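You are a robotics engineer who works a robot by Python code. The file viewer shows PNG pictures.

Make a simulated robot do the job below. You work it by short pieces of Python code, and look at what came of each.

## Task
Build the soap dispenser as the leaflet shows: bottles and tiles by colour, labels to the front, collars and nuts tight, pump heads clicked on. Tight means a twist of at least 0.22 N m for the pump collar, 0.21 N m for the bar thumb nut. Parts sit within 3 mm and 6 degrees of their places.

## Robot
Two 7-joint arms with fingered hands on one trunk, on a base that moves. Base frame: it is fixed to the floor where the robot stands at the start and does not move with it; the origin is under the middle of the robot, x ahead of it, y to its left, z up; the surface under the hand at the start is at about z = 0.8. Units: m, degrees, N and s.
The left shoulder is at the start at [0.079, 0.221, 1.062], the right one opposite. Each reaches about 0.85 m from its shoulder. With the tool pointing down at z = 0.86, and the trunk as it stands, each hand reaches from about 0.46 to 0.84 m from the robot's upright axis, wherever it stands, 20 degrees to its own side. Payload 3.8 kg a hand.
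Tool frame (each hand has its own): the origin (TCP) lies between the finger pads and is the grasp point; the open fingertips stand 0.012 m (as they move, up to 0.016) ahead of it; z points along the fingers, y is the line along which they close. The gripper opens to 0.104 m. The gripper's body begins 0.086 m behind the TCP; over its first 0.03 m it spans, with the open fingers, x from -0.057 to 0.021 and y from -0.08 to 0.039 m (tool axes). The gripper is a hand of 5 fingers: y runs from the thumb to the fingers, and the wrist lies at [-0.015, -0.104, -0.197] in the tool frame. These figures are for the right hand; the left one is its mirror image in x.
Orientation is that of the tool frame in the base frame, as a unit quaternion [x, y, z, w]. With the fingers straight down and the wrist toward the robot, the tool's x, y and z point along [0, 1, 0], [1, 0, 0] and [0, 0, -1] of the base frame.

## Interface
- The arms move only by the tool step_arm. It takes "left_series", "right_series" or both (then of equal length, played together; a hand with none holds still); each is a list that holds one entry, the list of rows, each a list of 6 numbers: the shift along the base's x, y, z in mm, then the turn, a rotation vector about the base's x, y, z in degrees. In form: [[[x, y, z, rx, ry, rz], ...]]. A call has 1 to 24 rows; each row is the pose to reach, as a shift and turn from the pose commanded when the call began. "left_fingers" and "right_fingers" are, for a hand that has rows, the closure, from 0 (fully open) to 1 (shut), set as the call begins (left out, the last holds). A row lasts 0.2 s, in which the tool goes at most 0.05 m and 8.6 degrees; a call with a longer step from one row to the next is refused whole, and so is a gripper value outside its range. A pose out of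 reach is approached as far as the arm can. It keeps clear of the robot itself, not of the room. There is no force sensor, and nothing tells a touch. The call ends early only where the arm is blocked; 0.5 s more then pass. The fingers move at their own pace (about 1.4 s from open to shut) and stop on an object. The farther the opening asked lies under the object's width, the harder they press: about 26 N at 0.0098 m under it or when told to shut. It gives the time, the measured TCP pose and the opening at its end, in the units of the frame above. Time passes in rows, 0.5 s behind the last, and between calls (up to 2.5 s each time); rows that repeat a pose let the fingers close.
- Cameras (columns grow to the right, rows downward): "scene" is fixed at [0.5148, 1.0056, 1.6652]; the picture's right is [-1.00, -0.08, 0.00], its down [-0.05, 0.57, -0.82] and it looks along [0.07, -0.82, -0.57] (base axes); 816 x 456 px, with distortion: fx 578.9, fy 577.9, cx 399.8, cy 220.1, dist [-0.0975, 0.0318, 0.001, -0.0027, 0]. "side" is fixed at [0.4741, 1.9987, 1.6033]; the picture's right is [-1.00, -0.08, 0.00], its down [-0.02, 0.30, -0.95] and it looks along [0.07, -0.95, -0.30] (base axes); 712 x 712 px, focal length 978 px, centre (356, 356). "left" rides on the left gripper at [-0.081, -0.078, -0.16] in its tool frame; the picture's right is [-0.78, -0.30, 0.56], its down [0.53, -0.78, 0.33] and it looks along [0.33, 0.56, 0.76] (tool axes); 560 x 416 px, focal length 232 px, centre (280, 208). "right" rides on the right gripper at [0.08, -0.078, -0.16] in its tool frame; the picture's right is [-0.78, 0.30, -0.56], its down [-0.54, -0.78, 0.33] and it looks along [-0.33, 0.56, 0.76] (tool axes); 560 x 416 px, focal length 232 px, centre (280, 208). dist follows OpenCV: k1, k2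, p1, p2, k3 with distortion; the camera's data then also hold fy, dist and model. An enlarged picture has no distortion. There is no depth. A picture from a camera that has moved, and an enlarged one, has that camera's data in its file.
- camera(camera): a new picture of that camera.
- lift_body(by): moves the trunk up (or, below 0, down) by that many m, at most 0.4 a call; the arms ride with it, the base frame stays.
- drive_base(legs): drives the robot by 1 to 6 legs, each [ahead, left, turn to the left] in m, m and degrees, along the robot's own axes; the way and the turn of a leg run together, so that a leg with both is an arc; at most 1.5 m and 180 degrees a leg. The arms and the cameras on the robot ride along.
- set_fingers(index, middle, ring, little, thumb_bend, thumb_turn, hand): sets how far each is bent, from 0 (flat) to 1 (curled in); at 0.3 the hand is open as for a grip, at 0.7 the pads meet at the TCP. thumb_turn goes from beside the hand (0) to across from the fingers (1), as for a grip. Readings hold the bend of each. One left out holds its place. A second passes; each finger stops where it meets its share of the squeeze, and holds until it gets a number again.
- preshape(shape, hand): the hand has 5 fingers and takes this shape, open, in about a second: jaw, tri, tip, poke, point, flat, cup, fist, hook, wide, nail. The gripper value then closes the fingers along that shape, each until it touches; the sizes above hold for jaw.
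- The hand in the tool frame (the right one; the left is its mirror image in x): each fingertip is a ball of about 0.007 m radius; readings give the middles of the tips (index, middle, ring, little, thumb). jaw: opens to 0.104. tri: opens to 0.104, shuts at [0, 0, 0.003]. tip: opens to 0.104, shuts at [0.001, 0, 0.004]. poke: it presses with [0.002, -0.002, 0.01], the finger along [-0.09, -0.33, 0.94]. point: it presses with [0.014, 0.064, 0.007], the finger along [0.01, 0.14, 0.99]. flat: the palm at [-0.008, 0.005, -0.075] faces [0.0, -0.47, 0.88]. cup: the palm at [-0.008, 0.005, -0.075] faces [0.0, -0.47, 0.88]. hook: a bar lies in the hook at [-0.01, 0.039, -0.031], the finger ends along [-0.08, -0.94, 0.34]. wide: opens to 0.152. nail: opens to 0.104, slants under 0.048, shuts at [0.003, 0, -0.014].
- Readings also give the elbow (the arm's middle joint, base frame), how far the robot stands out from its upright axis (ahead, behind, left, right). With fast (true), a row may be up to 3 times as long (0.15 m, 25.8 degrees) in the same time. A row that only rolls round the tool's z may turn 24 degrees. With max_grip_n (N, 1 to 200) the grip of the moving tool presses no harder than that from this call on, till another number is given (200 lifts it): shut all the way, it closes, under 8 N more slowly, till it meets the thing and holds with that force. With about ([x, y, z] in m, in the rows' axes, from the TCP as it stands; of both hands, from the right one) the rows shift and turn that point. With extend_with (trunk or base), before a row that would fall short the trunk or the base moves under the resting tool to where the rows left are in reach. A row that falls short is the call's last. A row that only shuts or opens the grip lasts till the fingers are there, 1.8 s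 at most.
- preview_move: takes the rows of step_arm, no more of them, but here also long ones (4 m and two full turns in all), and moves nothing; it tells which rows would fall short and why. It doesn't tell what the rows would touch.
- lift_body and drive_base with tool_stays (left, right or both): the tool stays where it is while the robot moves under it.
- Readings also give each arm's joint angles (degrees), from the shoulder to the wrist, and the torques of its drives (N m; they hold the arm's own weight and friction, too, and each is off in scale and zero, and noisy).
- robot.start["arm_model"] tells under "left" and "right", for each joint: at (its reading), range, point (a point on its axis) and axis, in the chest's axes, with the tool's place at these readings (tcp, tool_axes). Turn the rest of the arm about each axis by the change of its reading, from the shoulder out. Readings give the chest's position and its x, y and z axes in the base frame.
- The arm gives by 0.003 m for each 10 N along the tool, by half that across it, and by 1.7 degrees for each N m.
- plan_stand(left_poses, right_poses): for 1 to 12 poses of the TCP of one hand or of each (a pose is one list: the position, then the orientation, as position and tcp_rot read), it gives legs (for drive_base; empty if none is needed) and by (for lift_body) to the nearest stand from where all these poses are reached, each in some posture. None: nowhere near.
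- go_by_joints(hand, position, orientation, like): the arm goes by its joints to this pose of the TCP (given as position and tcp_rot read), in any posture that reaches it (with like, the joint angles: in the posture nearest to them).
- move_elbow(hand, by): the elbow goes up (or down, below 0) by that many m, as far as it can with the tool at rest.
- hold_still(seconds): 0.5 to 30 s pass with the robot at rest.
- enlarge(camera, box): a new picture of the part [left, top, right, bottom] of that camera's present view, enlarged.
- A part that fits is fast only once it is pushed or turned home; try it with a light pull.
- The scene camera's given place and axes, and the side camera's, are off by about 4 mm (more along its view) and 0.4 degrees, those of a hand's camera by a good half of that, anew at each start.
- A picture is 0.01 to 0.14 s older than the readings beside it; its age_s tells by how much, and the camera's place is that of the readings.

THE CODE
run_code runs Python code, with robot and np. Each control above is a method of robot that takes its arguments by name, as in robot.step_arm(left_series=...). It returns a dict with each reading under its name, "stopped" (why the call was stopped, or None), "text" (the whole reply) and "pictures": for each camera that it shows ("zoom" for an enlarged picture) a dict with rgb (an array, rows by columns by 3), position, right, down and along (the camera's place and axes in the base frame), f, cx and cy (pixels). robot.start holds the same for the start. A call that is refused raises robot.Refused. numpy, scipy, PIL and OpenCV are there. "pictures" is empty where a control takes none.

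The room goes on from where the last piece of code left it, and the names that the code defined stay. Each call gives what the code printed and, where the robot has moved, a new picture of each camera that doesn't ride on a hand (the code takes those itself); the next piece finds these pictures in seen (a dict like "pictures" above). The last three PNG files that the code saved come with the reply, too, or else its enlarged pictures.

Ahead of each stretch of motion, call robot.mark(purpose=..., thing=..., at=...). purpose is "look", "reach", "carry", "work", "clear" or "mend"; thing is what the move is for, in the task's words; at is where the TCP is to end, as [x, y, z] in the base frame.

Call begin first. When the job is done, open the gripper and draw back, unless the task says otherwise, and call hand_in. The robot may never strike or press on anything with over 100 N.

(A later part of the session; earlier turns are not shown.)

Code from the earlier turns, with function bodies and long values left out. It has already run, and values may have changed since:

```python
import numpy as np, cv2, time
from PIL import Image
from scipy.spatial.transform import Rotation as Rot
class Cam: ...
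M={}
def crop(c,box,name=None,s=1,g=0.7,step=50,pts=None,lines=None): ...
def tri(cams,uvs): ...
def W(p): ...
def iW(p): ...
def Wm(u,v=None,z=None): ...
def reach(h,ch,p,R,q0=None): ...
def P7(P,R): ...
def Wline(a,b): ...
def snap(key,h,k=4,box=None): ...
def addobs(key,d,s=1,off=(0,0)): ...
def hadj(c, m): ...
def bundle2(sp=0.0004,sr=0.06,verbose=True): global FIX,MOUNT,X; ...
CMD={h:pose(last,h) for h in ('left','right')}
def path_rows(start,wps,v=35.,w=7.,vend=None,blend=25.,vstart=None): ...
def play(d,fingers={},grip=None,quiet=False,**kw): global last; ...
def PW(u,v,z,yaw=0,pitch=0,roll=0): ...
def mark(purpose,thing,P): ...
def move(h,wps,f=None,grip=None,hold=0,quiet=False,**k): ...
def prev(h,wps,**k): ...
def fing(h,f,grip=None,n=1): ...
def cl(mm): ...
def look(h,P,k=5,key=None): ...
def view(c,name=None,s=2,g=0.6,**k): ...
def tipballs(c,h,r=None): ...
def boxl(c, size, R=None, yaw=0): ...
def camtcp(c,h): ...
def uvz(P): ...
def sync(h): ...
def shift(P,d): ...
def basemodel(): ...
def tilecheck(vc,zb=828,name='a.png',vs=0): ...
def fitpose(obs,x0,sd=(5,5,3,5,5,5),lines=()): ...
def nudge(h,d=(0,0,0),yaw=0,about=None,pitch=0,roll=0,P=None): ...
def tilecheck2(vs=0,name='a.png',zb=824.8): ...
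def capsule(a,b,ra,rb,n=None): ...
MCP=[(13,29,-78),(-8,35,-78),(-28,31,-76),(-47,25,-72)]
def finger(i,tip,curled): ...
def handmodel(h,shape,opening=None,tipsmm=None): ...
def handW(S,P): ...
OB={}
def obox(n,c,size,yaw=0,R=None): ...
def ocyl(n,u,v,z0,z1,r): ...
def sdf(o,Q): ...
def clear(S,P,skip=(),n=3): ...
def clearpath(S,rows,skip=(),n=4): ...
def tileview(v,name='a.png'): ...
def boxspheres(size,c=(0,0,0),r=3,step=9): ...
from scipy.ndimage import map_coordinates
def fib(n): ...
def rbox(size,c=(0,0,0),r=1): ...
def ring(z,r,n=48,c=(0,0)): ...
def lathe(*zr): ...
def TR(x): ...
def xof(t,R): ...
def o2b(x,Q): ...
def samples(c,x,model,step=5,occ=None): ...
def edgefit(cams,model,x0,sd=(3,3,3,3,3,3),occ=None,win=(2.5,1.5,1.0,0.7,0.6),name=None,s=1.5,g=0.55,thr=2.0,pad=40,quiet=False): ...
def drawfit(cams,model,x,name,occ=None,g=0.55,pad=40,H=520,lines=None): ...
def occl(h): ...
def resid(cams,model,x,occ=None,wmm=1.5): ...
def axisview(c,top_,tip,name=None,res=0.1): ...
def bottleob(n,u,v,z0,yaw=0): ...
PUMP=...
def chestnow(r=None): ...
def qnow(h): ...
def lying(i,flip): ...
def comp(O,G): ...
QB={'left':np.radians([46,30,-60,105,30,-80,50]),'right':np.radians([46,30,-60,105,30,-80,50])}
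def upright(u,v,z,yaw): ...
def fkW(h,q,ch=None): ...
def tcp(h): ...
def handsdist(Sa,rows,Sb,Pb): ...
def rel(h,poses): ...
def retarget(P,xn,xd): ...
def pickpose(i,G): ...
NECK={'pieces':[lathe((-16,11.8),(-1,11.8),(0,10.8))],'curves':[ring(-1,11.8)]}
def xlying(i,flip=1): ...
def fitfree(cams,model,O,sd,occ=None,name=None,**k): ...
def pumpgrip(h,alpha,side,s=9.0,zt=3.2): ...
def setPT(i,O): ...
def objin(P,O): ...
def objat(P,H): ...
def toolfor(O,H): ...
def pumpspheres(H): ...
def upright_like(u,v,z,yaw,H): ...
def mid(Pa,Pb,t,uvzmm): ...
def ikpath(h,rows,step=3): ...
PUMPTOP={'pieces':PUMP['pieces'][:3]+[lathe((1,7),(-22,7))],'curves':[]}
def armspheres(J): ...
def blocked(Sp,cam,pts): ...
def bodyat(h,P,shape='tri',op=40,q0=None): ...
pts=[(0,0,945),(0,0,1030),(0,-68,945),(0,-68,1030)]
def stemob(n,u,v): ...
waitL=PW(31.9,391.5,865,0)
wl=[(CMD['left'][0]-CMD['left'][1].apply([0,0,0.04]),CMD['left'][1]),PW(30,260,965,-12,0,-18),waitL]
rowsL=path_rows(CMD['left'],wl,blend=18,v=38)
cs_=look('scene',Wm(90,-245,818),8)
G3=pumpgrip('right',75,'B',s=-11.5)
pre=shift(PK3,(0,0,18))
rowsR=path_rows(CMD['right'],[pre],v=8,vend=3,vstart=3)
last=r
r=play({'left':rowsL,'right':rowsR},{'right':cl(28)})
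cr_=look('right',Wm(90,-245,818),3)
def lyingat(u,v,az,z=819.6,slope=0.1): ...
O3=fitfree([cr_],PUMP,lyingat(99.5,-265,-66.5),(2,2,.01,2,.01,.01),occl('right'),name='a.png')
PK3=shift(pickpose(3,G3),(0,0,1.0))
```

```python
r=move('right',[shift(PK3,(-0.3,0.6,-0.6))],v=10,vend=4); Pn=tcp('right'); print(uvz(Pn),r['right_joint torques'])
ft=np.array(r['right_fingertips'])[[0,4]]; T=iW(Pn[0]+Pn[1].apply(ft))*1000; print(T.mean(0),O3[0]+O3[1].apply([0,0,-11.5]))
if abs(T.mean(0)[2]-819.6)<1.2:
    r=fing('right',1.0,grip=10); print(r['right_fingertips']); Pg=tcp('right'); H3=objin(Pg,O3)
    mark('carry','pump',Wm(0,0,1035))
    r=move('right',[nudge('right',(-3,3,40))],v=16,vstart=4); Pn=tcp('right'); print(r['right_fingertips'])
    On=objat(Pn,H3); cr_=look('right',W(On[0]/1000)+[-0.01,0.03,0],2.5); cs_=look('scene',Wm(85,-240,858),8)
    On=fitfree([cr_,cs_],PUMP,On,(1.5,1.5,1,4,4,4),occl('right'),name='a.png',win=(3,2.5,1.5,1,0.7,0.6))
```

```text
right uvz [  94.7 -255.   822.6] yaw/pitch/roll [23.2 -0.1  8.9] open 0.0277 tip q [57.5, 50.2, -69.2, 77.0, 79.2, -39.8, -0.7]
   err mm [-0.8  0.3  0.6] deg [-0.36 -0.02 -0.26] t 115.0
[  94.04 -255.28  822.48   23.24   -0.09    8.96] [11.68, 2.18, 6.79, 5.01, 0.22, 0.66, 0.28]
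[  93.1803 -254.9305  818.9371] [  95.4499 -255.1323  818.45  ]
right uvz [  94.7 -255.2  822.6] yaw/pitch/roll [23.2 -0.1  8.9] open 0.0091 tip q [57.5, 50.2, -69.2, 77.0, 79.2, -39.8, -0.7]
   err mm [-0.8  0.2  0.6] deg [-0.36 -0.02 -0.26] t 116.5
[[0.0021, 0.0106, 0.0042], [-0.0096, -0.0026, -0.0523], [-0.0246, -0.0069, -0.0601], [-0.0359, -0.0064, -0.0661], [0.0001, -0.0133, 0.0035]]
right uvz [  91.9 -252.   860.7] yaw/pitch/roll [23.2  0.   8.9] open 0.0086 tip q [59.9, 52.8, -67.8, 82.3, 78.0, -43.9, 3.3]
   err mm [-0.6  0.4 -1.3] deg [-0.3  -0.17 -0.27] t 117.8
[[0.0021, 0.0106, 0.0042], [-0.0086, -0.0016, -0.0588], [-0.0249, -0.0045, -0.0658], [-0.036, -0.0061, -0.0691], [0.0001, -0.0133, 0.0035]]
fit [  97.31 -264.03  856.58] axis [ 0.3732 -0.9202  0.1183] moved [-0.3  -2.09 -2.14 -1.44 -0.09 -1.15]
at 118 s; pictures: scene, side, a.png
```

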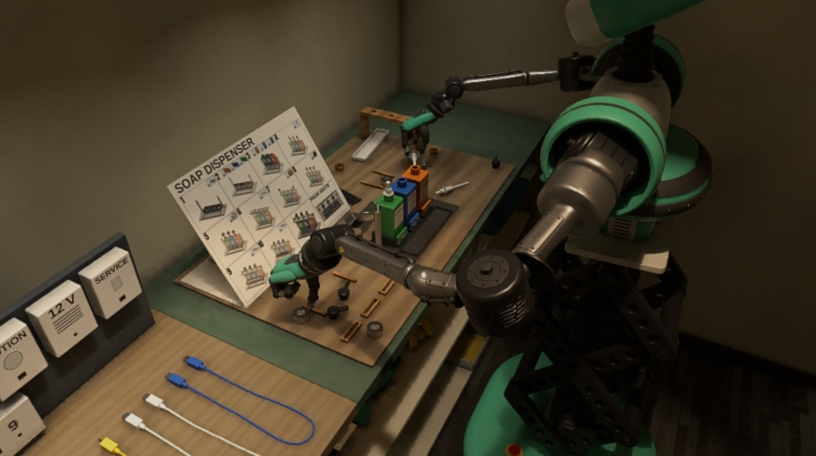

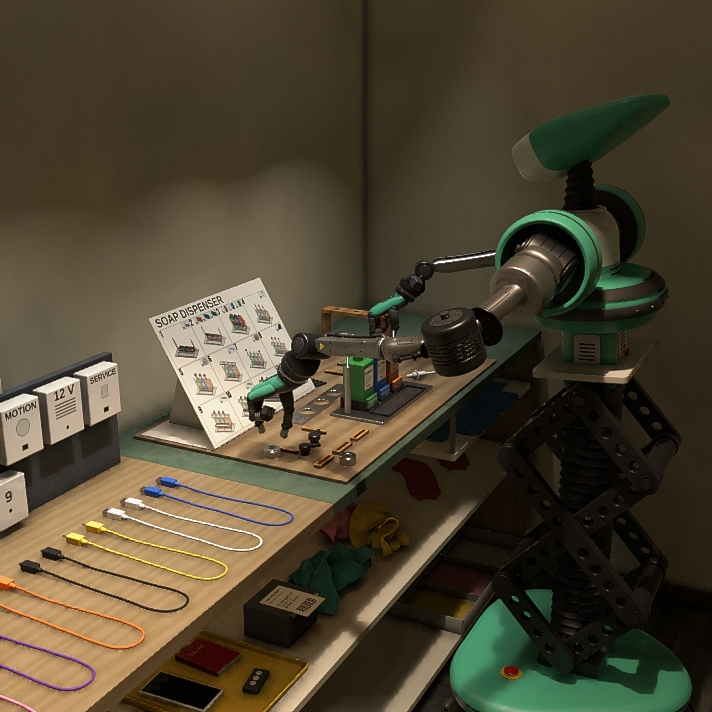

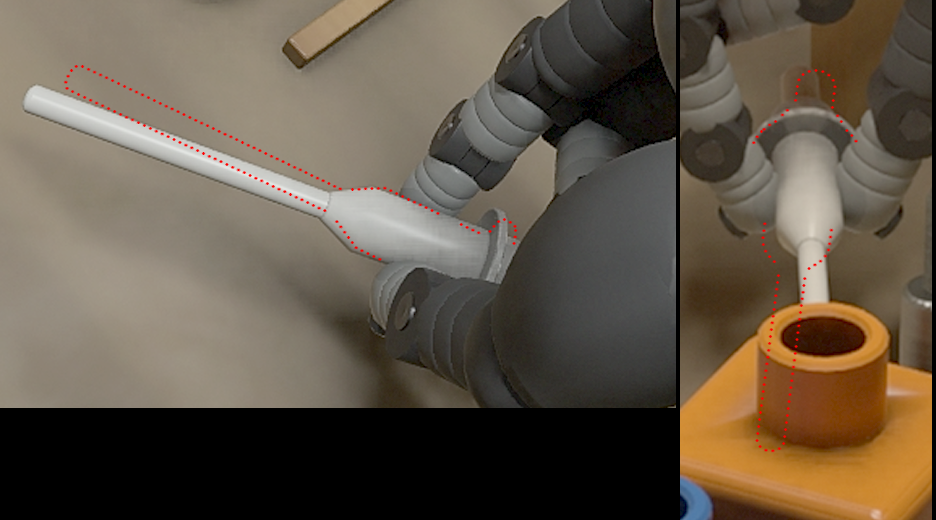

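```python
def score(cams,model,O,occ=None):
    m={kk:[O[1].apply(q) for q in v] for kk,v in model.items()}; x=np.r_[O[0],0,0,0]; tot=[]
    for c in cams:
        if not hasattr(c,'G'): c.G=cv2.GaussianBlur(np.sqrt(c.img.astype(np.float32)/255)*255,(0,0),1.0)
        A=samples(c,x,m,3,occ)
        if not len(A): continue
        f=lambda o: np.stack([map_coordinates(c.G[...,ch],[A[:,4]+o*A[:,6]-.5,A[:,3]+o*A[:,5]-.5],order=1,mode='nearest') for ch in range(3)],-1)
        tot.append(np.minimum(np.linalg.norm(f(1.5)-f(-1.5),axis=1),25))
    return np.concatenate(tot).mean()
import io,contextlib
def multifit(cams,model,O,sd,occ,pivot,angs=(-7,0,7),name=None):
    best=None; pv=O[0]+O[1].apply(pivot)
    for a in angs:
        for b in angs:
            R=O[1]*Rot.from_rotvec([a,b,0],degrees=True); Oi=(pv-R.apply(pivot),R)
            with contextlib.redirect_stdout(io.StringIO()): Oi=fitfree(cams,model,Oi,sd,occ,win=(5,3,2,1,0.7))
            s=score(cams,model,Oi,occ)
            if best is None or s>best[0]: best=(s,Oi)
    print('score %.1f'%best[0],end=' '); return fitfree(cams,model,best[1],sd,occ,name=name,win=(1,0.7,0.6))
occ=occl('right'); On=multifit([cr_,cs_],PUMP,objat(Pn,H3),(1.5,1.5,1,4,4,4),occ,(0,0,-11.5),name='a.png')
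Hn=objin(Pn,On); print(Hn[0]+Hn[1].apply([0,0,-11.5]),Hn[1].apply([0,0,1]),H3[1].apply([0,0,1]))
```

```text
score 20.6 fit [  95.88 -261.08  860.26] axis [ 0.4694 -0.8774  0.0993] moved [ -0.14   0.13   0.13  -0.64 -10.03  -5.67]
[ 0.6654 -0.7292  2.613 ] [-0.964   0.0855 -0.2518] [-0.9673  0.004  -0.2537]
at 118 s; pictures: a.png
```

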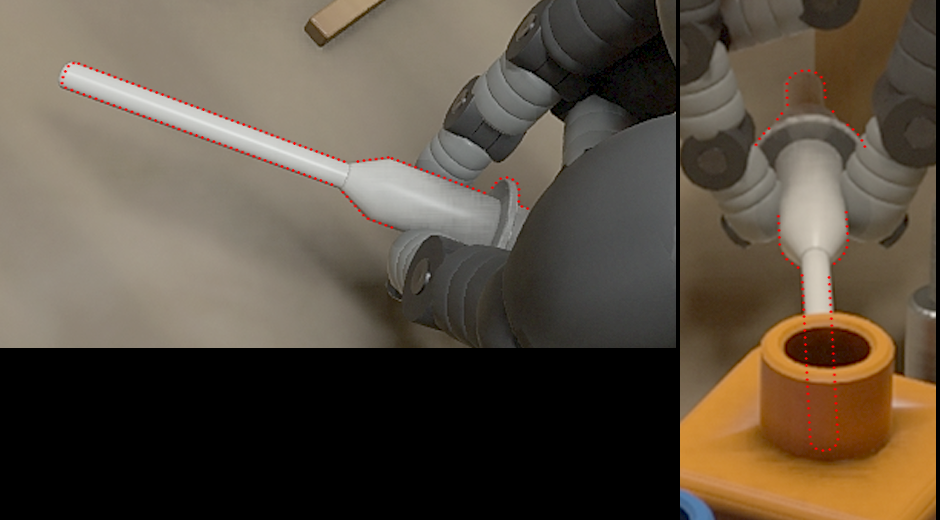

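```python
H3=Hn
S=np.vstack([handmodel('right','tip',10),pumpspheres(H3)])
for yaw in (90,105,120,135,150):
    g=toolfor(upright_like(1.0,-1.2,943.2+95+9,yaw,H3),H3); gf=shift(g,(0,0,-81))
    wps=[mid(CMD['right'],g,0.12,(80,-240,960)),mid(CMD['right'],g,0.7,(35,-120,1062)),shift(g,(0,-8,14)),g]
    rows=path_rows(CMD['right'],wps,blend=20,v=35,w=7.8,vend=6); print(yaw,uvz(g),len(rows),clearpath(S,rows,n=2),clear(handmodel('right','tip',34),gf,n=3)); ikpath('right',rows+[gf])
```

```text
90 [  -1.36   -0.59 1037.06   71.87   18.76  -74.58] 17 [(9.2, 'b_blueN', (79, -7, 23), 16), (15.3, 'studR', (79, -7, 23), 7)] [(8.1, 'b_blueN', (0, -22, 5)), (19.4, 'b_blue', (0, -22, 5)), (21.8, 'b_orangeN', (0, -31, -12))]
ik margin/elbow z 58/1117 41/1144 27/1146 17/1141 12/1111 14/1075 24/1027 [ 39.  42. -72. 120. -27. -34.  -2.]
105 [  -1.44   -1.22 1037.06   86.87   18.76  -74.58] 18 [(9.2, 'b_blueN', (79, -7, 23), 17), (15.6, 'studR', (79, -7, 23), 7)] [(8.2, 'b_blueN', (0, -22, 5)), (17.3, 'b_orangeN', (0, -32, -19)), (19.4, 'b_blue', (0, -22, 5))]
ik margin/elbow z 58/1117 42/1142 29/1146 21/1145 16/1131 17/1100 27/1039 27/1038 [ 37.  47. -65. 117.  -1. -12. -27.]
120 [  -1.35   -1.85 1037.06  101.87   18.76  -74.58] 19 [(9.2, 'b_blueN', (79, -7, 23), 18), (16.8, 'studR', (79, -7, 23), 8)] [(8.2, 'b_blueN', (0, -22, 5)), (12.1, 'b_orangeN', (2, -33, -33)), (19.4, 'b_blue', (0, -22, 5))]
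ik margin/elbow z 58/1116 43/1141 32/1144 26/1147 23/1147 24/1106 26/1065 34/997 [  24.   39.  -42.  110.   99.  -28. -135.]
135 [  -1.1    -2.43 1037.06  116.87   18.76  -74.58] 20 [(9.2, 'b_blueN', (79, -7, 23), 19), (18.7, 'studR', (79, -7, 23), 8)] [(8.2, 'b_blueN', (0, -22, 5)), (8.6, 'b_orangeN', (3, -35, -47)), (19.4, 'b_blue', (0, -22, 5))]
ik margin/elbow z 58/1116 44/1139 36/1139 32/1130 31/1089 33/1026 37/992 26/961 [  21.   23.  -24.   98.  100.  -61. -146.]
150 [  -0.71   -2.94 1037.06  131.87   18.76  -74.58] 21 [(9.2, 'b_blueN', (79, -7, 23), 20), (22.0, 'studR', (79, -7, 23), 9)] [(8.2, 'b_blueN', (0, -22, 5)), (8.3, 'b_orangeN', (5, -32, -69)), (19.4, 'b_blue', (0, -22, 5))]
ik margin/elbow z 58/1116 45/1136 39/1129 38/1096 40/1044 44/1006 34/998 18/976 18/975 [  30.   19.  -24.   84.  106.  -80. -154.]
at 118 s; pictures: none, as the robot has not moved
```

```python
print(list(OB.keys()))
print(uvz(CMD['right']),uvz(CMD['left']))
for yaw in (75,85,90,95):
    g=toolfor(upright_like(1.0,-1.2,943.2+95+9,yaw,H3),H3)
    wps=[mid(CMD['right'],g,0.12,(80,-240,960)),mid(CMD['right'],g,0.7,(35,-120,1062)),shift(g,(0,-8,14)),g]
    rows=path_rows(CMD['right'],wps)
    print(yaw,uvz(g),len(rows),clearpath(S,rows))
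    ikpath('right',rows)
    gd=shift(g,(0,0,-81)); print(' down',clear(S[:-len(pumpspheres(H3))] if False else S,gd,skip=('bottle_b','bb')))
```

```text
['board', 'base', 'pockets', 'slots', 'postL', 'studL', 'postR', 'studR', 'rack', 'rack1', 'rack2', 'leaflet', 'colA', 'colB', 'colC', 'nutR', 'nutL', 'head1', 'head2', 'head3', 'tiles', 'bar', 'b_blue', 'b_blueN', 'b_green', 'b_greenN', 'b_orange', 'b_orangeN', 'p_greena', 'p_greenb', 'p_greenc']
[  92.51 -252.37  861.94   23.48   -0.      9.26] [ 31.9 391.5 865.   -0.   -0.    0. ]
75 [  -1.12    0.   1037.06   56.87   18.76  -74.58] 17 [(9.2, 'b_blueN', (79, -7, 23), 16), (16.1, 'studR', (79, -7, 23), 7), (25.3, 'b_blue', (79, -7, 23), 16), (28.9, 'postR', (79, -7, 23), 6)]
ik margin/elbow z 58/1117 41/1145 27/1146 17/1140 13/1113 15/1072 17/1052 [ 54.  34. -77. 127. -19. -65.  -2.]
 down [(-29.0, 'b_blue', (58, -5, 17)), (-9.0, 'b_blueN', (14, -1, 6)), (25.7, 'p_greena', (3, 24, -22))]
85 [  -1.3    -0.38 1037.06   66.87   18.76  -74.58] 18 [(9.2, 'b_blueN', (79, -7, 23), 17), (16.0, 'studR', (79, -7, 23), 7), (25.3, 'b_blue', (79, -7, 23), 17), (29.1, 'postR', (79, -7, 23), 6)]
ik margin/elbow z 58/1117 42/1144 28/1146 18/1142 13/1124 13/1084 15/1062 [ 52.  41. -74. 129. -14. -50.  -6.]
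 down [(-29.0, 'b_blue', (58, -5, 17)), (-9.0, 'b_blueN', (14, -1, 6)), (28.1, 'b_orange', (1, -25, -25))]
90 [  -1.36   -0.59 1037.06   71.87   18.76  -74.58] 18 [(9.2, 'b_blueN', (79, -7, 23), 17), (15.8, 'studR', (79, -7, 23), 7), (25.3, 'b_blue', (79, -7, 23), 17), (29.2, 'postR', (79, -7, 23), 6)]
ik margin/elbow z 58/1117 42/1143 28/1146 19/1142 13/1126 13/1086 15/1065 [ 51.  44. -72. 129. -10. -42.  -9.]
 down [(-29.0, 'b_blue', (58, -5, 17)), (-9.0, 'b_blueN', (14, -1, 6)), (26.9, 'b_orange', (1, -25, -25))]
95 [  -1.4    -0.79 1037.06   76.87   18.76  -74.58] 18 [(9.2, 'b_blueN', (79, -7, 23), 17), (15.6, 'studR', (79, -7, 23), 7), (25.3, 'b_blue', (79, -7, 23), 17), (29.3, 'postR', (79, -7, 23), 6)]
ik margin/elbow z 58/1117 42/1143 29/1146 19/1143 14/1128 13/1090 16/1069 [ 50.  47. -70. 128.  -5. -34. -13.]
 down [(-29.0, 'b_blue', (58, -5, 17)), (-9.0, 'b_blueN', (14, -1, 6)), (26.0, 'b_orange', (1, -25, -25))]
at 118 s; pictures: none, as the robot has not moved
```

```python
g=toolfor(upright_like(1.0,-1.2,943.2+95+9,85,H3),H3)
wps=[mid(CMD['right'],g,0.12,(80,-240,965)),mid(CMD['right'],g,0.7,(38,-120,1066)),shift(g,(0,-8,14)),g]
prev('right',wps)
mark('carry','pump',shift(g,(0,0,-90)))
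r=move('right',wps)
O=objat(tcp('right'),H3); print(O[0],O[1].apply([0,0,1]),O[0]-95*O[1].apply([0,0,1]))
cams=[look(h,Wm(1,-1,1000),k) for h,k in (('scene',5),('side',6),('right',2))]
O=fitfree(cams,PUMP,O,(3,3,3,.001,3,3),occl('right'),name='a.png'); print('tip',O[0]-95*O[1].apply([0,0,1]))
```

```text
every row is in reach
right fingertips at the last pose, as now bent (base frame): [[0.614, -0.164, 1.036], [0.556, -0.15, 1.061], [0.552, -0.153, 1.078], [0.549, -0.154, 1.091], [0.602, -0.185, 1.036]]
right uvz [  -0.3   -0.  1036.9] yaw/pitch/roll [ 67.3  18.3 -74.3] open 0.0085 tip q [59.0, 42.4, -80.4, 128.8, -14.4, -51.0, 0.3]
   err mm [ 1.   0.3 -0.2] deg [0.   0.3  0.03] t 121.9
[   1.7925   -1.1736 1047.6986] [ 0.0046 -0.0013  1.    ] [  1.3576  -1.0546 952.6997]
fit [   1.12   -2.75 1046.35] axis [ 0.0209 -0.0329  0.9992] moved [-0.67 -1.58 -1.35  0.   -0.93  1.81]
tip [ -0.8613   0.3716 951.4224]
at 122 s; pictures: scene, side, a.png
```

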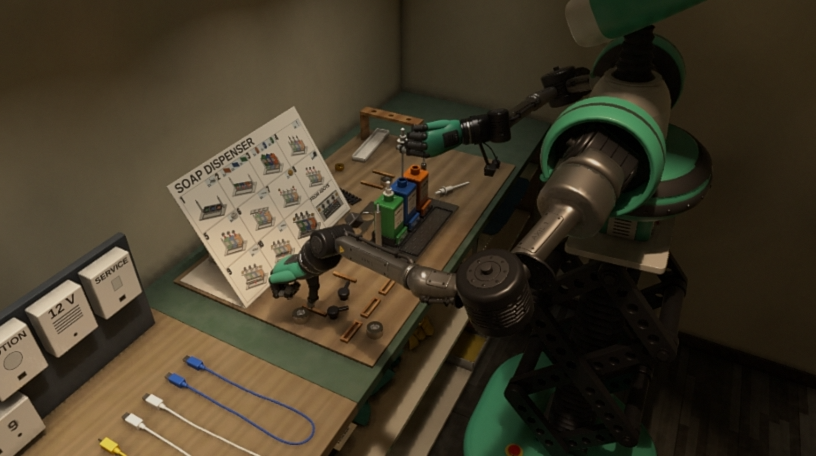

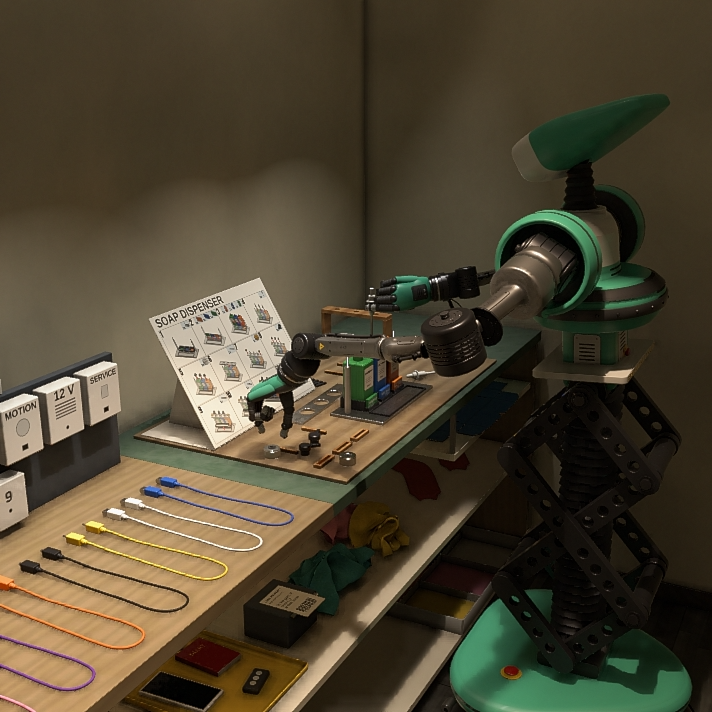

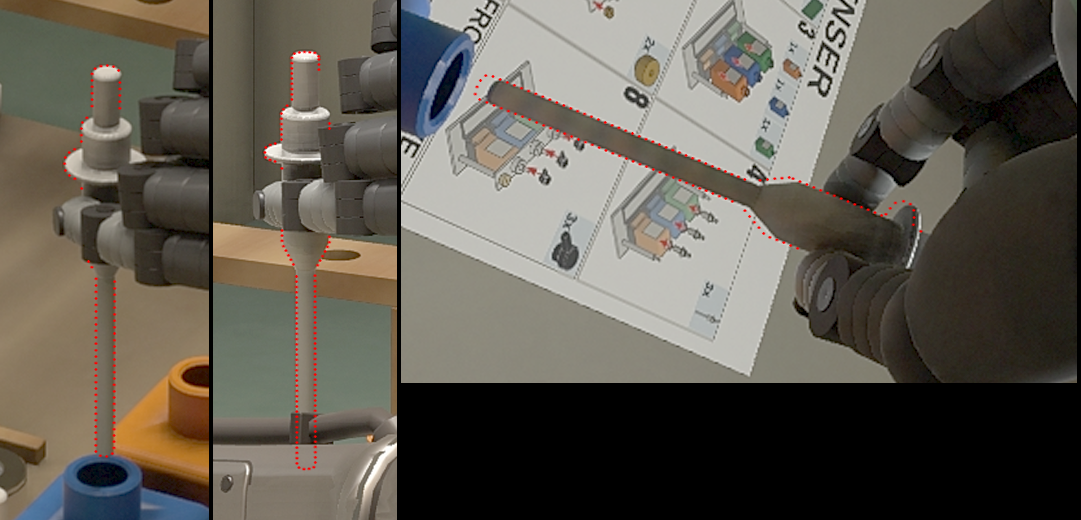

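```python
Oa=(np.array([1.4,-2.1,1047.0]),Rot.from_rotvec([0.02,0.012,0]))
print(Oa[1].apply([0,0,1]))
g1=nudge('right',(-0.2,0.6,-78),about=Wm(Oa[0]),roll=-0.8,pitch=0.5)
Hn=objin(CMD['right'],Oa); print(objat(g1,Hn)[0],objat(g1,Hn)[1].apply([0,0,1]))
print(np.round(last['right_joint_torques'],1) if 'right_joint_torques' in last else list(last.keys()))
r=move('right',[g1],v=22,vend=5)
O=objat(CMD['right'],Hn)
cams=[look(h,Wm(1,-1,955),k) for h,k in (('scene',6),('side',6),('right',3))]
O=fitfree(cams,PUMPTOP,O,(3,3,3,.001,3,3),occl('right'),name='a.png')
xn=edgefit(cams,NECK,(1,-1.2,0,0,0,0) if False else (1,-1.2,943.2,0,0,0),(2,2,1,.001,.001,.001),occl('right'),name='b.png')
print({k:np.round(v,1) for k,v in last.items() if 'torq' in k and 'right' in k})
```

```text
[ 0.012  -0.02    0.9997]
[  1.2  -1.5 969. ] [ 0.0033 -0.006   1.    ]
['stopped', 'text', 't', 'left_position', 'left_tcp_rot', 'left_opening', 'left_shape', 'left_bend', 'left_fingertips', 'left_joint angles', 'left_joint torques', 'left_elbow', 'right_position', 'right_tcp_rot', 'right_opening', 'right_shape', 'right_bend', 'right_fingertips', 'right_joint angles', 'right_joint torques', 'right_elbow', "right joints allow a turn about the tool's z of", 'trunk travel left (down, up)', 'robot x, y, heading', 'stands out', 'chest position', 'chest axes', 'pictures']
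right uvz [ -1.4   2.9 958.1] yaw/pitch/roll [ 69.4  16.2 -75.1] open 0.0 tip q [50.8, 40.4, -84.5, 120.4, -30.9, -46.2, 8.1]
   err mm [ 0.   2.8 -0.9] deg [-0.02  0.25  0.04] t 123.7
fit [  3.02  -3.08 969.67] axis [ 0.0114 -0.0266  0.9996] moved [ 1.82 -1.58  0.67 -0.   -0.47  1.18]
fit [  1.3   -2.3  944.77  -0.     0.     0.  ] sd [0.13 0.09 0.08 0.   0.   0.  ] n [40, 3, 70]
{'right_joint torques': array([ 9.3, -0.6,  5.7,  7.8, -0.4, -0. ,  0.3])}
at 124 s; pictures: scene, side, a.png, b.png
```

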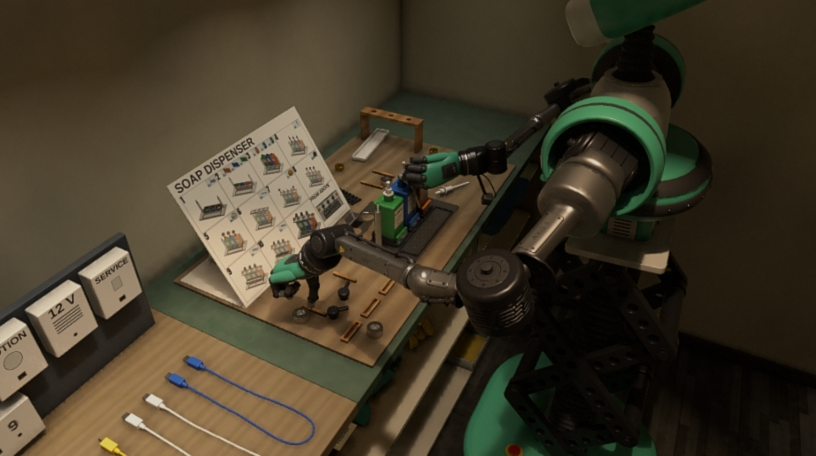

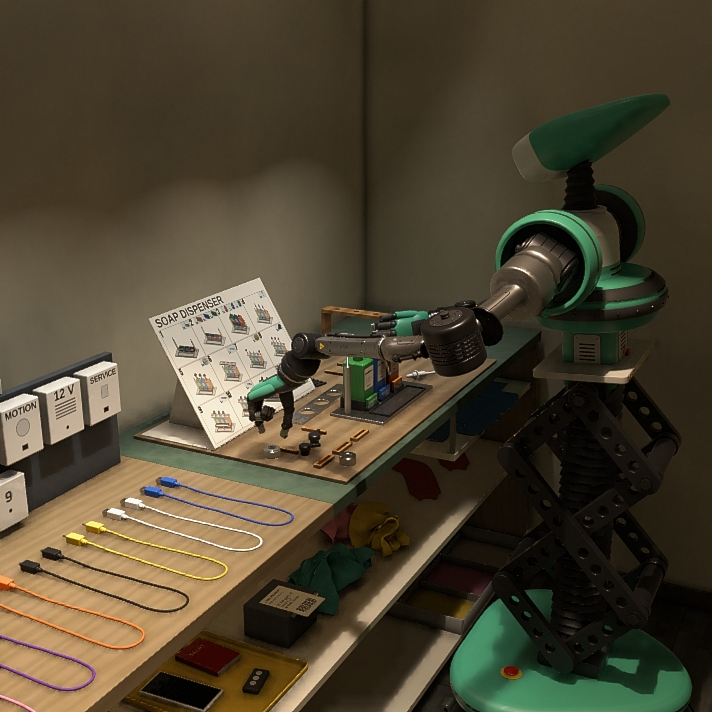

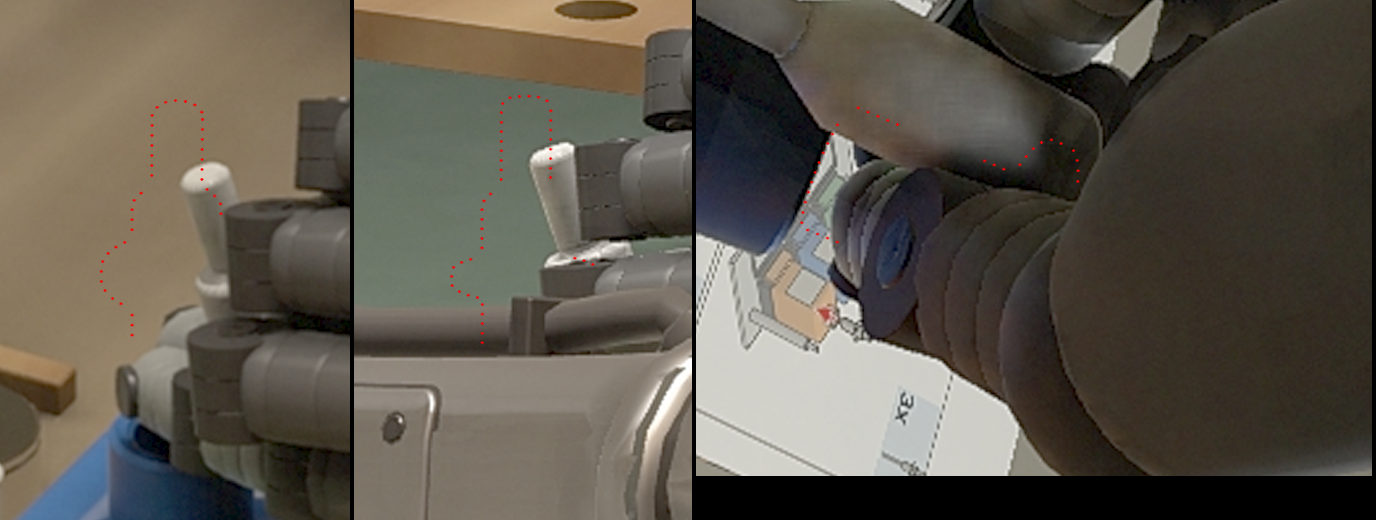

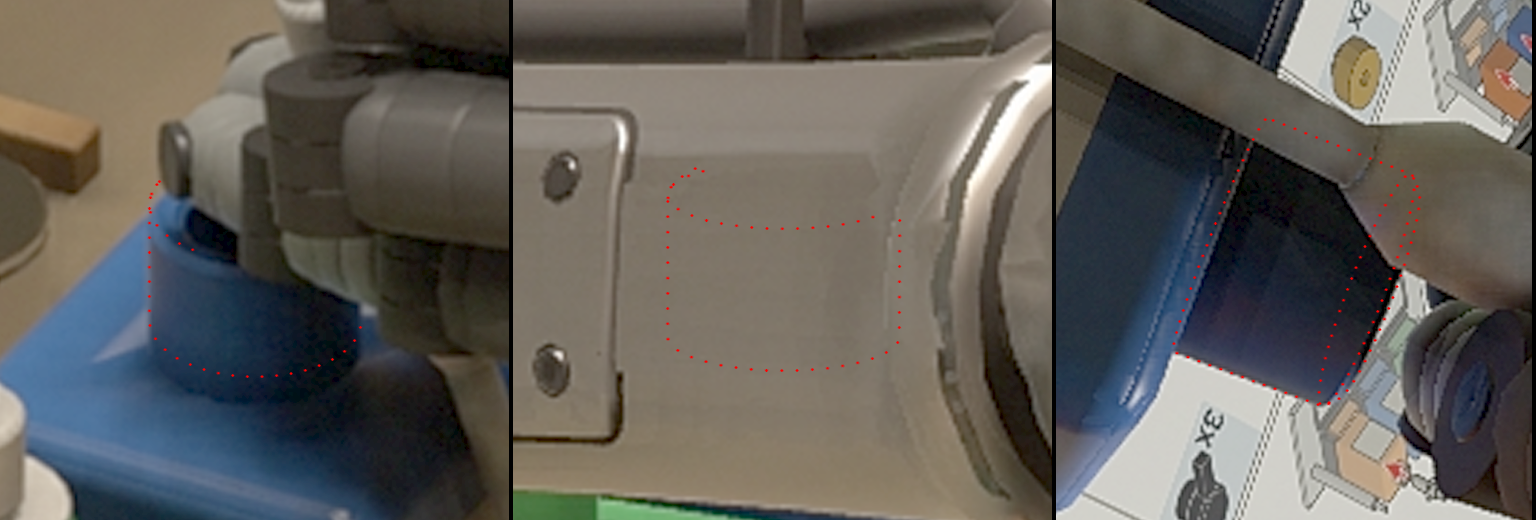

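```python
print(last['text'])
cR=look('right',Wm(1,-1,955),1,key='Rm'); view(cR,'a.png',s=2,g=0.55)
cS=look('scene',Wm(0,-10,900),4,key='Sm'); cD=look('side',Wm(0,-10,900),6,key='Dm')
view(cS,'b.png',s=1.6); view(cD,'c.png',s=1.5)
print(cR.img.shape,cS.img.shape,cD.img.shape)
```

```text
t: 123.7
left_position: [0.7869, 0.1713, 0.8636]
left_tcp_rot: [0.833, 0.553, 0.0, 0.003]
left_opening: 0.0347
left_shape: tip
left_bend: [0.56, 0.93, 0.95, 0.96, 0.57, 1.0]
left_fingertips: [[-0.0004, 0.0252, 0.0045], [0.0093, -0.0042, -0.0464], [0.0257, -0.0071, -0.0552], [0.0361, -0.0085, -0.0616], [0.0008, -0.0256, 0.0031]]
left_joint angles: [32.6, 72.0, -42.2, 95.5, 58.1, -44.4, 24.7]
left_joint torques: [12.1, 7.77, 12.3, 2.52, -0.26, 0.57, -0.03]
left_elbow: [0.4352, 0.4144, 1.1273]
right_position: [0.6072, -0.1689, 0.9588]
right_tcp_rot: [0.21, 0.761, -0.119, 0.602]
right_opening: 0.0
right_shape: tip
right_bend: [0.71, 0.96, 0.98, 0.99, 0.69, 1.0]
right_fingertips: [[0.0022, 0.004, 0.003], [-0.0075, -0.0043, -0.0519], [-0.0254, -0.0073, -0.0595], [-0.0351, -0.0084, -0.0648], [-0.0003, -0.0067, 0.002]]
right_joint angles: [50.8, 40.4, -84.5, 120.4, -30.9, -46.2, 8.1]
right_joint torques: [9.28, -0.63, 5.73, 7.76, -0.43, -0.04, 0.33]
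right_elbow: [0.1949, -0.4396, 1.0508]
right joints allow a turn about the tool's z of: [160.0, -190.0]
trunk travel left (down, up): [-0.29, 0.166]
robot x, y, heading: [0.1538, -0.0031, -22.4]
stands out: [0.571, 0.376, 0.561, 0.446]
chest position: [0.1412, -0.0, 1.2184]
chest axes: [[0.9206, -0.3833, -0.0744], [0.3843, 0.9232, -0.0001], [0.0687, -0.0285, 0.9972]]
(416, 560, 3) (453, 816, 3) (712, 712, 3)
at 124 s; pictures: a.png, b.png, c.png
```

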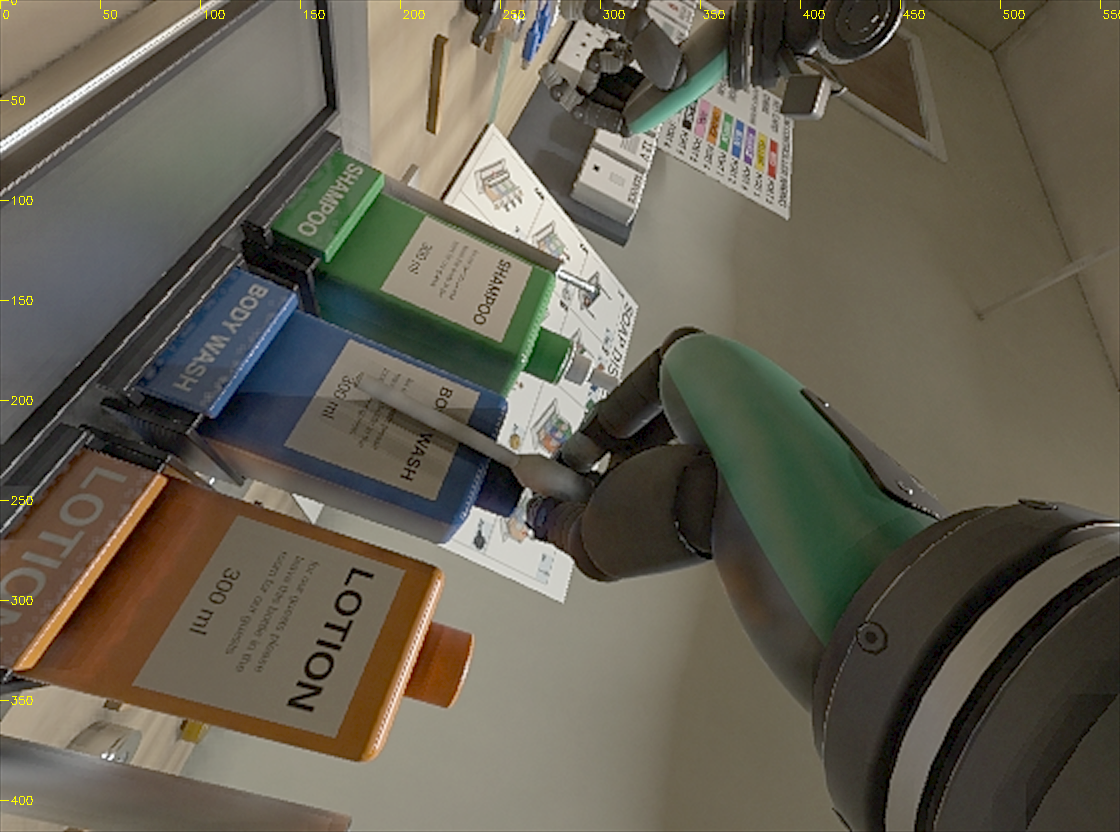

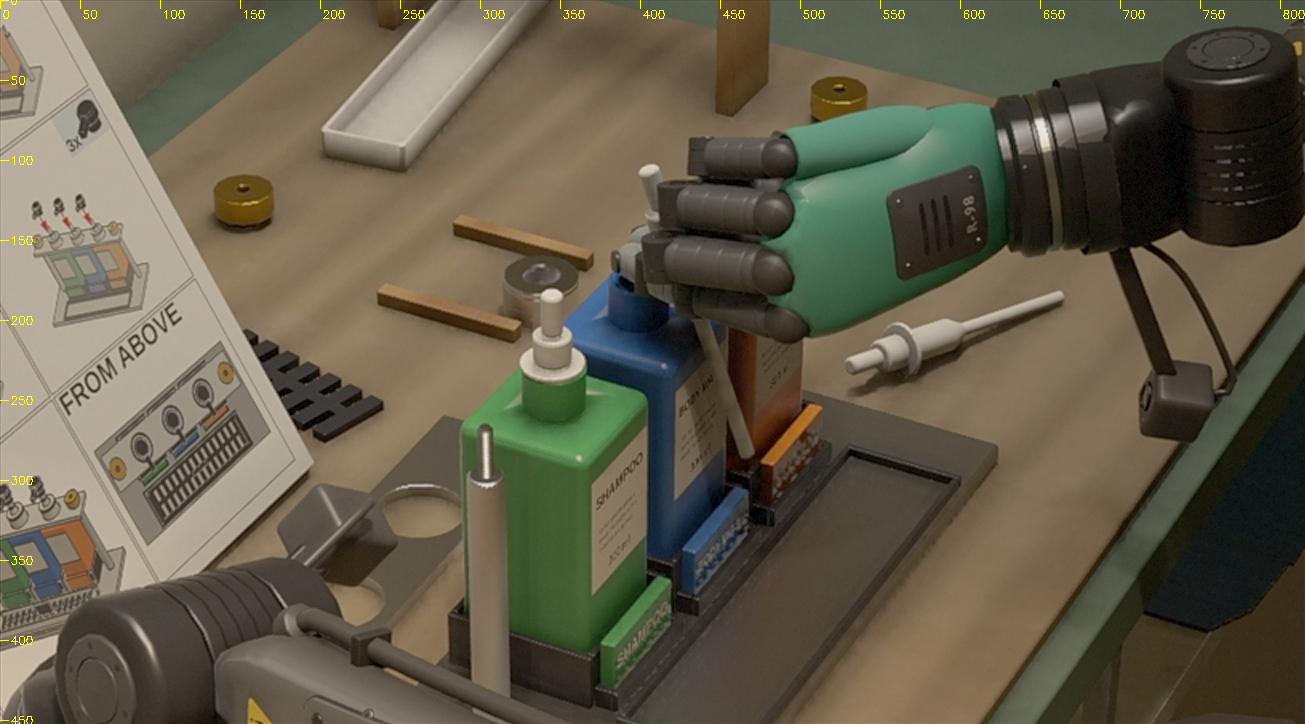

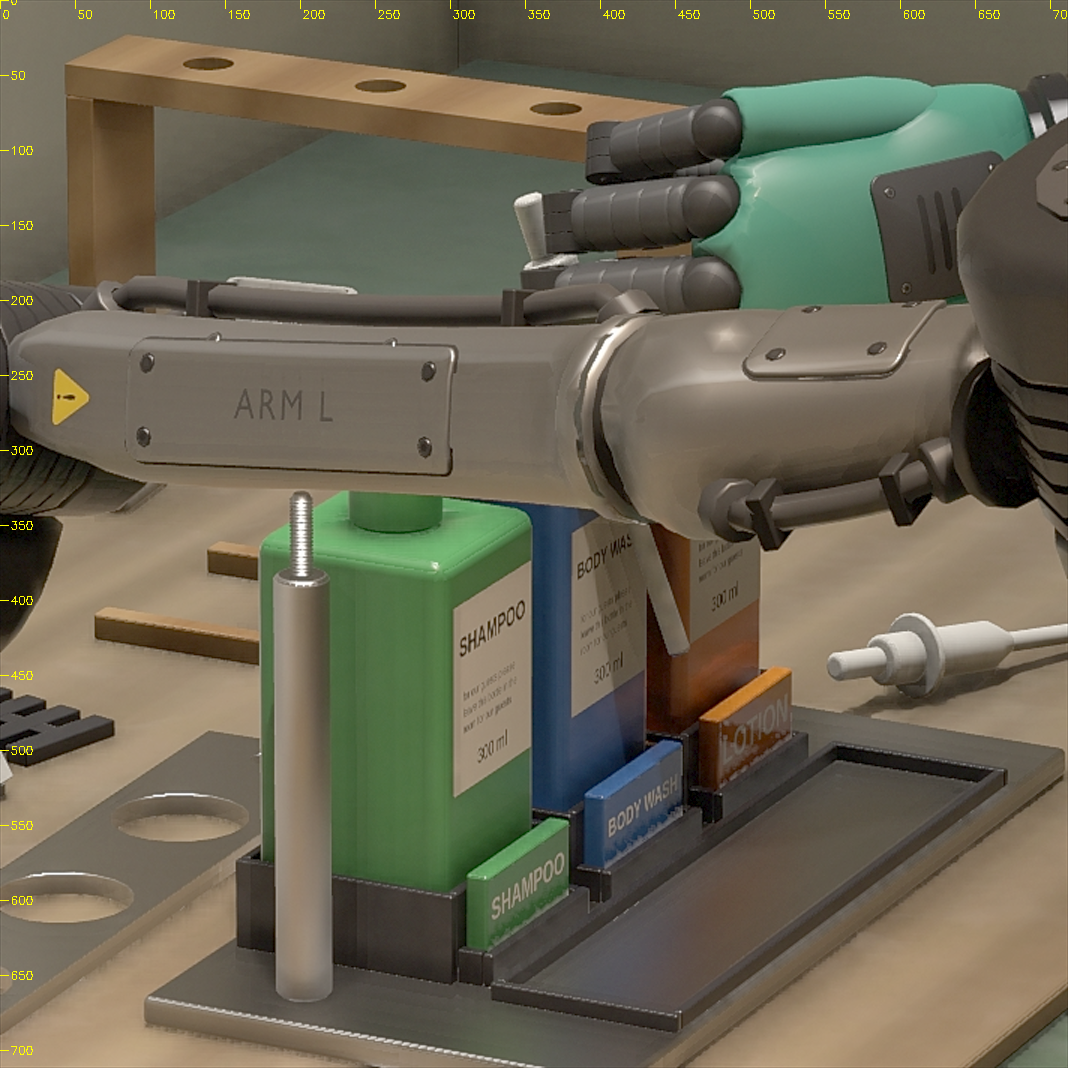

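```python
tp=iW(tri([cS,cD],[(406,106),(351,134)]))*1000 if False else None
P1=iW(tri([cS,cD],[np.array([406,108.]),np.array([351.5,135.])]))*1000
P2=iW(tri([cS,cD,cR],[np.array([466,284.]),np.array([453,435.]),np.array([182,192.])]))*1000
print(P1,P2,np.linalg.norm(P1-P2))
a=(P1-P2)/np.linalg.norm(P1-P2); y=np.cross([0,1,0],a); y/=np.linalg.norm(y)
O=(P2+a*94.5,Rot.from_matrix(np.array([y,np.cross(a,y),a]).T))
cR2=look('right',Wm(O[0]-a*30),2); cS2=look('scene',Wm(O[0]-a*30),6)
O=fitfree([cS2,cD,cR2],PUMP,O,(3,3,3,.001,3,3),occl('right'),name='a.png')
Pt=tcp('right'); Hm=objin(Pt,O); print('in tool',Hm[0],Hm[1].apply([0,0,1]))
cR3=look('right',Wm(O[0]),4); view(cR3,'b.png',s=2,g=0.45)
cL=look('left',Wm(O[0]),4); view(cL,'c.png',s=2,g=0.5)
```

```text
[ -5.5804   4.2764 993.5747] [-45.8109  -1.5404 878.0164] 122.49923574452039
fit [-14.34   0.63 965.62] axis [0.3395 0.0274 0.9402] moved [ 0.44 -2.32 -1.54 -0.   -0.67  1.22]
in tool [ -4.3688  -1.5766 -14.0386] [-0.9876  0.1253  0.0943]
at 124 s; pictures: a.png, b.png, c.png
```

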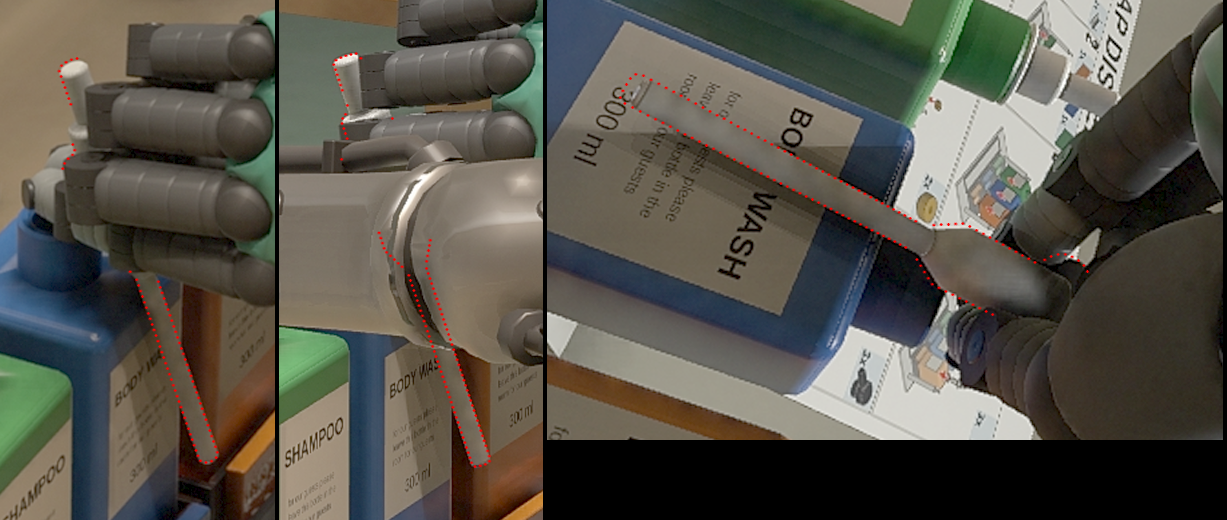

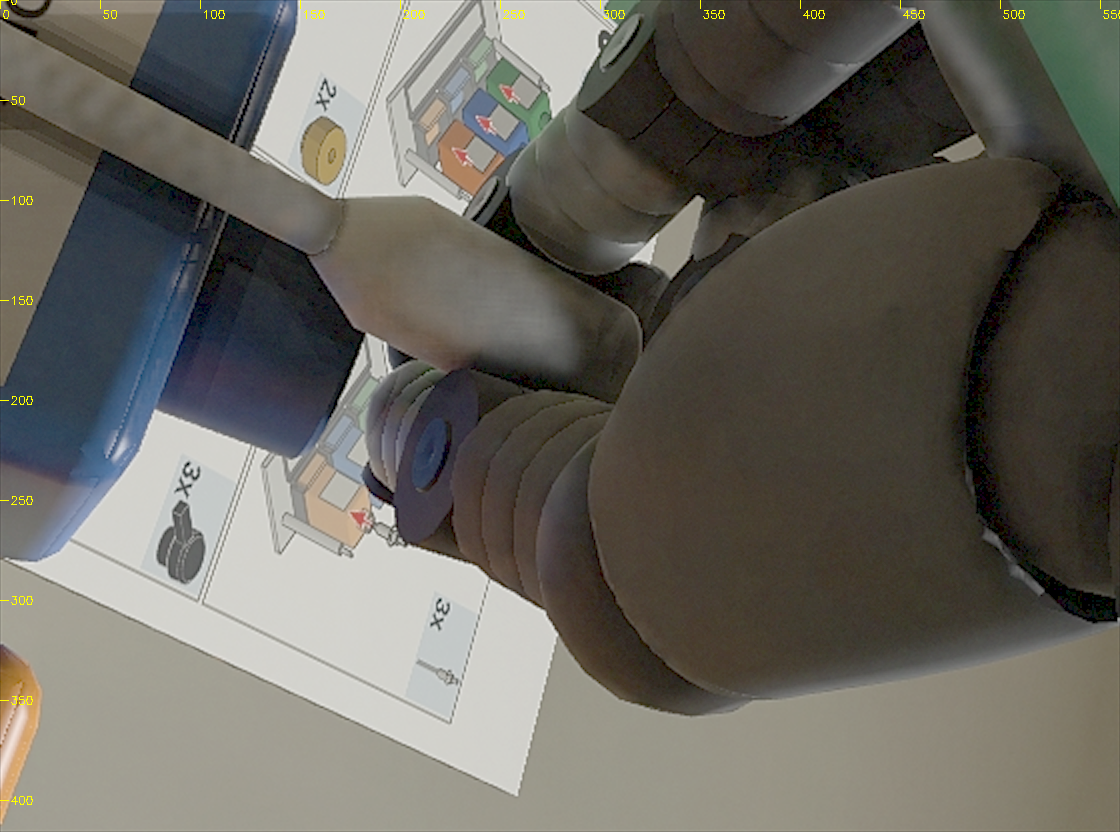

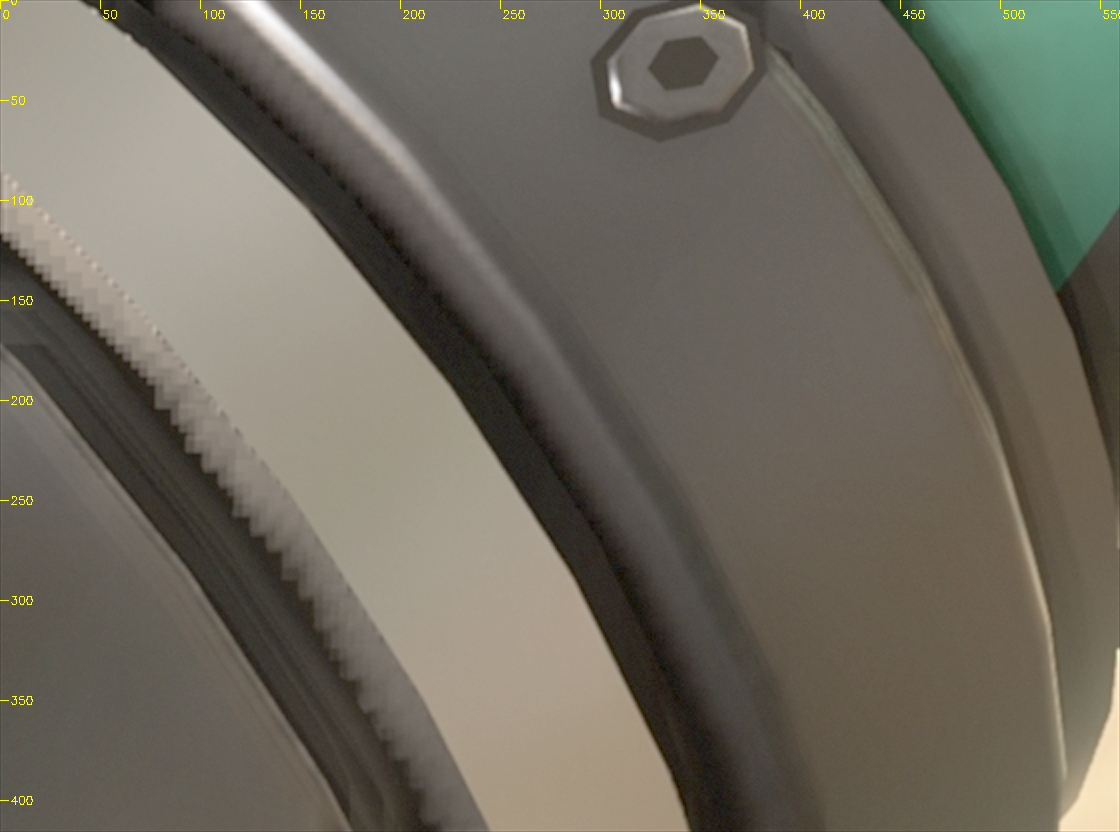

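```python
print(MCP)
Pt=camtcp(Cam(robot.camera(camera='right')['pictures']['right']),'right')
T=lambda q: Pt[0]+Pt[1].apply(np.array(q).reshape(-1,3)).reshape(np.shape(q))
def intool(c,uv,x):
    o=Pt[1].inv().apply(c.pos-Pt[0])*1000; d=Pt[1].inv().apply(c.ray(np.array(uv,float))); return o+d*(x-o[0])/d[0]
for n,uv,x in (('thumb IP',(215,227),9.5),('index DIP',(243,100),9.5),('index PIP',(312,22),11)): print(n,np.round(intool(cR3,uv,x),1))
tips=np.array(last['right_fingertips'])*1000
Sx=handmodel('right',None,tipsmm=tips)
im=view(cR3,None,s=2,g=0.45)
for s in Sx:
    if s[2]>-60 and s[0]>-14:
        p=Pt[0]+Pt[1].apply(s[:3]/1000); q=cR3.proj(p); rr=cR3.f*s[3]/1000/((p-cR3.pos)@cR3.R[2])
        cv2.circle(im,(int(q[0]*2),int(q[1]*2)),int(rr*2),(255,0,0) if s[0]>-3 else (0,255,255),1,cv2.LINE_AA)
Image.fromarray(im).save('a.png')
cS3=look('scene',Wm(O[0]),6); crop(cS3,[300,120,560,330],'b.png',s=4,g=0.5)
print(np.round(finger(0,tips[0],False),1)); print(np.round(finger(1,tips[1],True),1))
```

```text
[(13, 29, -78), (-8, 35, -78), (-28, 29, -77), (-47, 22, -73)]
thumb IP [  9.5 -18.3 -16.7]
index DIP [ 9.5 12.4 -8.9]
index PIP [ 11.   23.3 -29.7]
[[ 13.   29.  -78.    9.5]
 [ 11.8  27.6 -70.2   9.3]
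 [ 10.6  26.2 -62.4   9.2]
 [  9.5  24.7 -54.7   9. ]
 [  8.3  23.3 -46.9   8.8]
 [  7.1  21.9 -39.1   8.7]
 [  5.9  20.5 -31.3   8.5]
 [  5.9  20.5 -31.3   8.5]
 [  4.7  18.7 -23.2   8.3]
 [  3.4  16.9 -15.1   8.2]
 [  2.2  15.1  -7.    8. ]
 [  2.2  15.1  -7.    8. ]
 [  2.2   8.8  -1.3   7.5]
 [  2.2   2.5   4.3   7. ]]
[[ -8.   35.  -78.    9.5]
 [ -8.   34.3 -70.6   9.3]
 [ -7.9  33.7 -63.2   9.2]
 [ -7.9  33.  -55.8   9. ]
 [ -7.8  32.3 -48.3   8.8]
 [ -7.8  31.7 -40.9   8.7]
 [ -7.8  31.  -33.5   8.5]
 [ -7.8  31.  -33.5   8.5]
 [ -8.   23.9 -34.6   8.4]
 [ -8.1  16.8 -35.7   8.2]
 [ -8.3   9.8 -36.8   8.1]
 [ -8.5   2.7 -37.9   8. ]
 [ -8.5   2.7 -37.9   8. ]
 [ -7.9  -1.2 -45.8   7.5]
 [ -7.4  -5.2 -53.7   7. ]]
at 124 s; pictures: a.png, b.png
```

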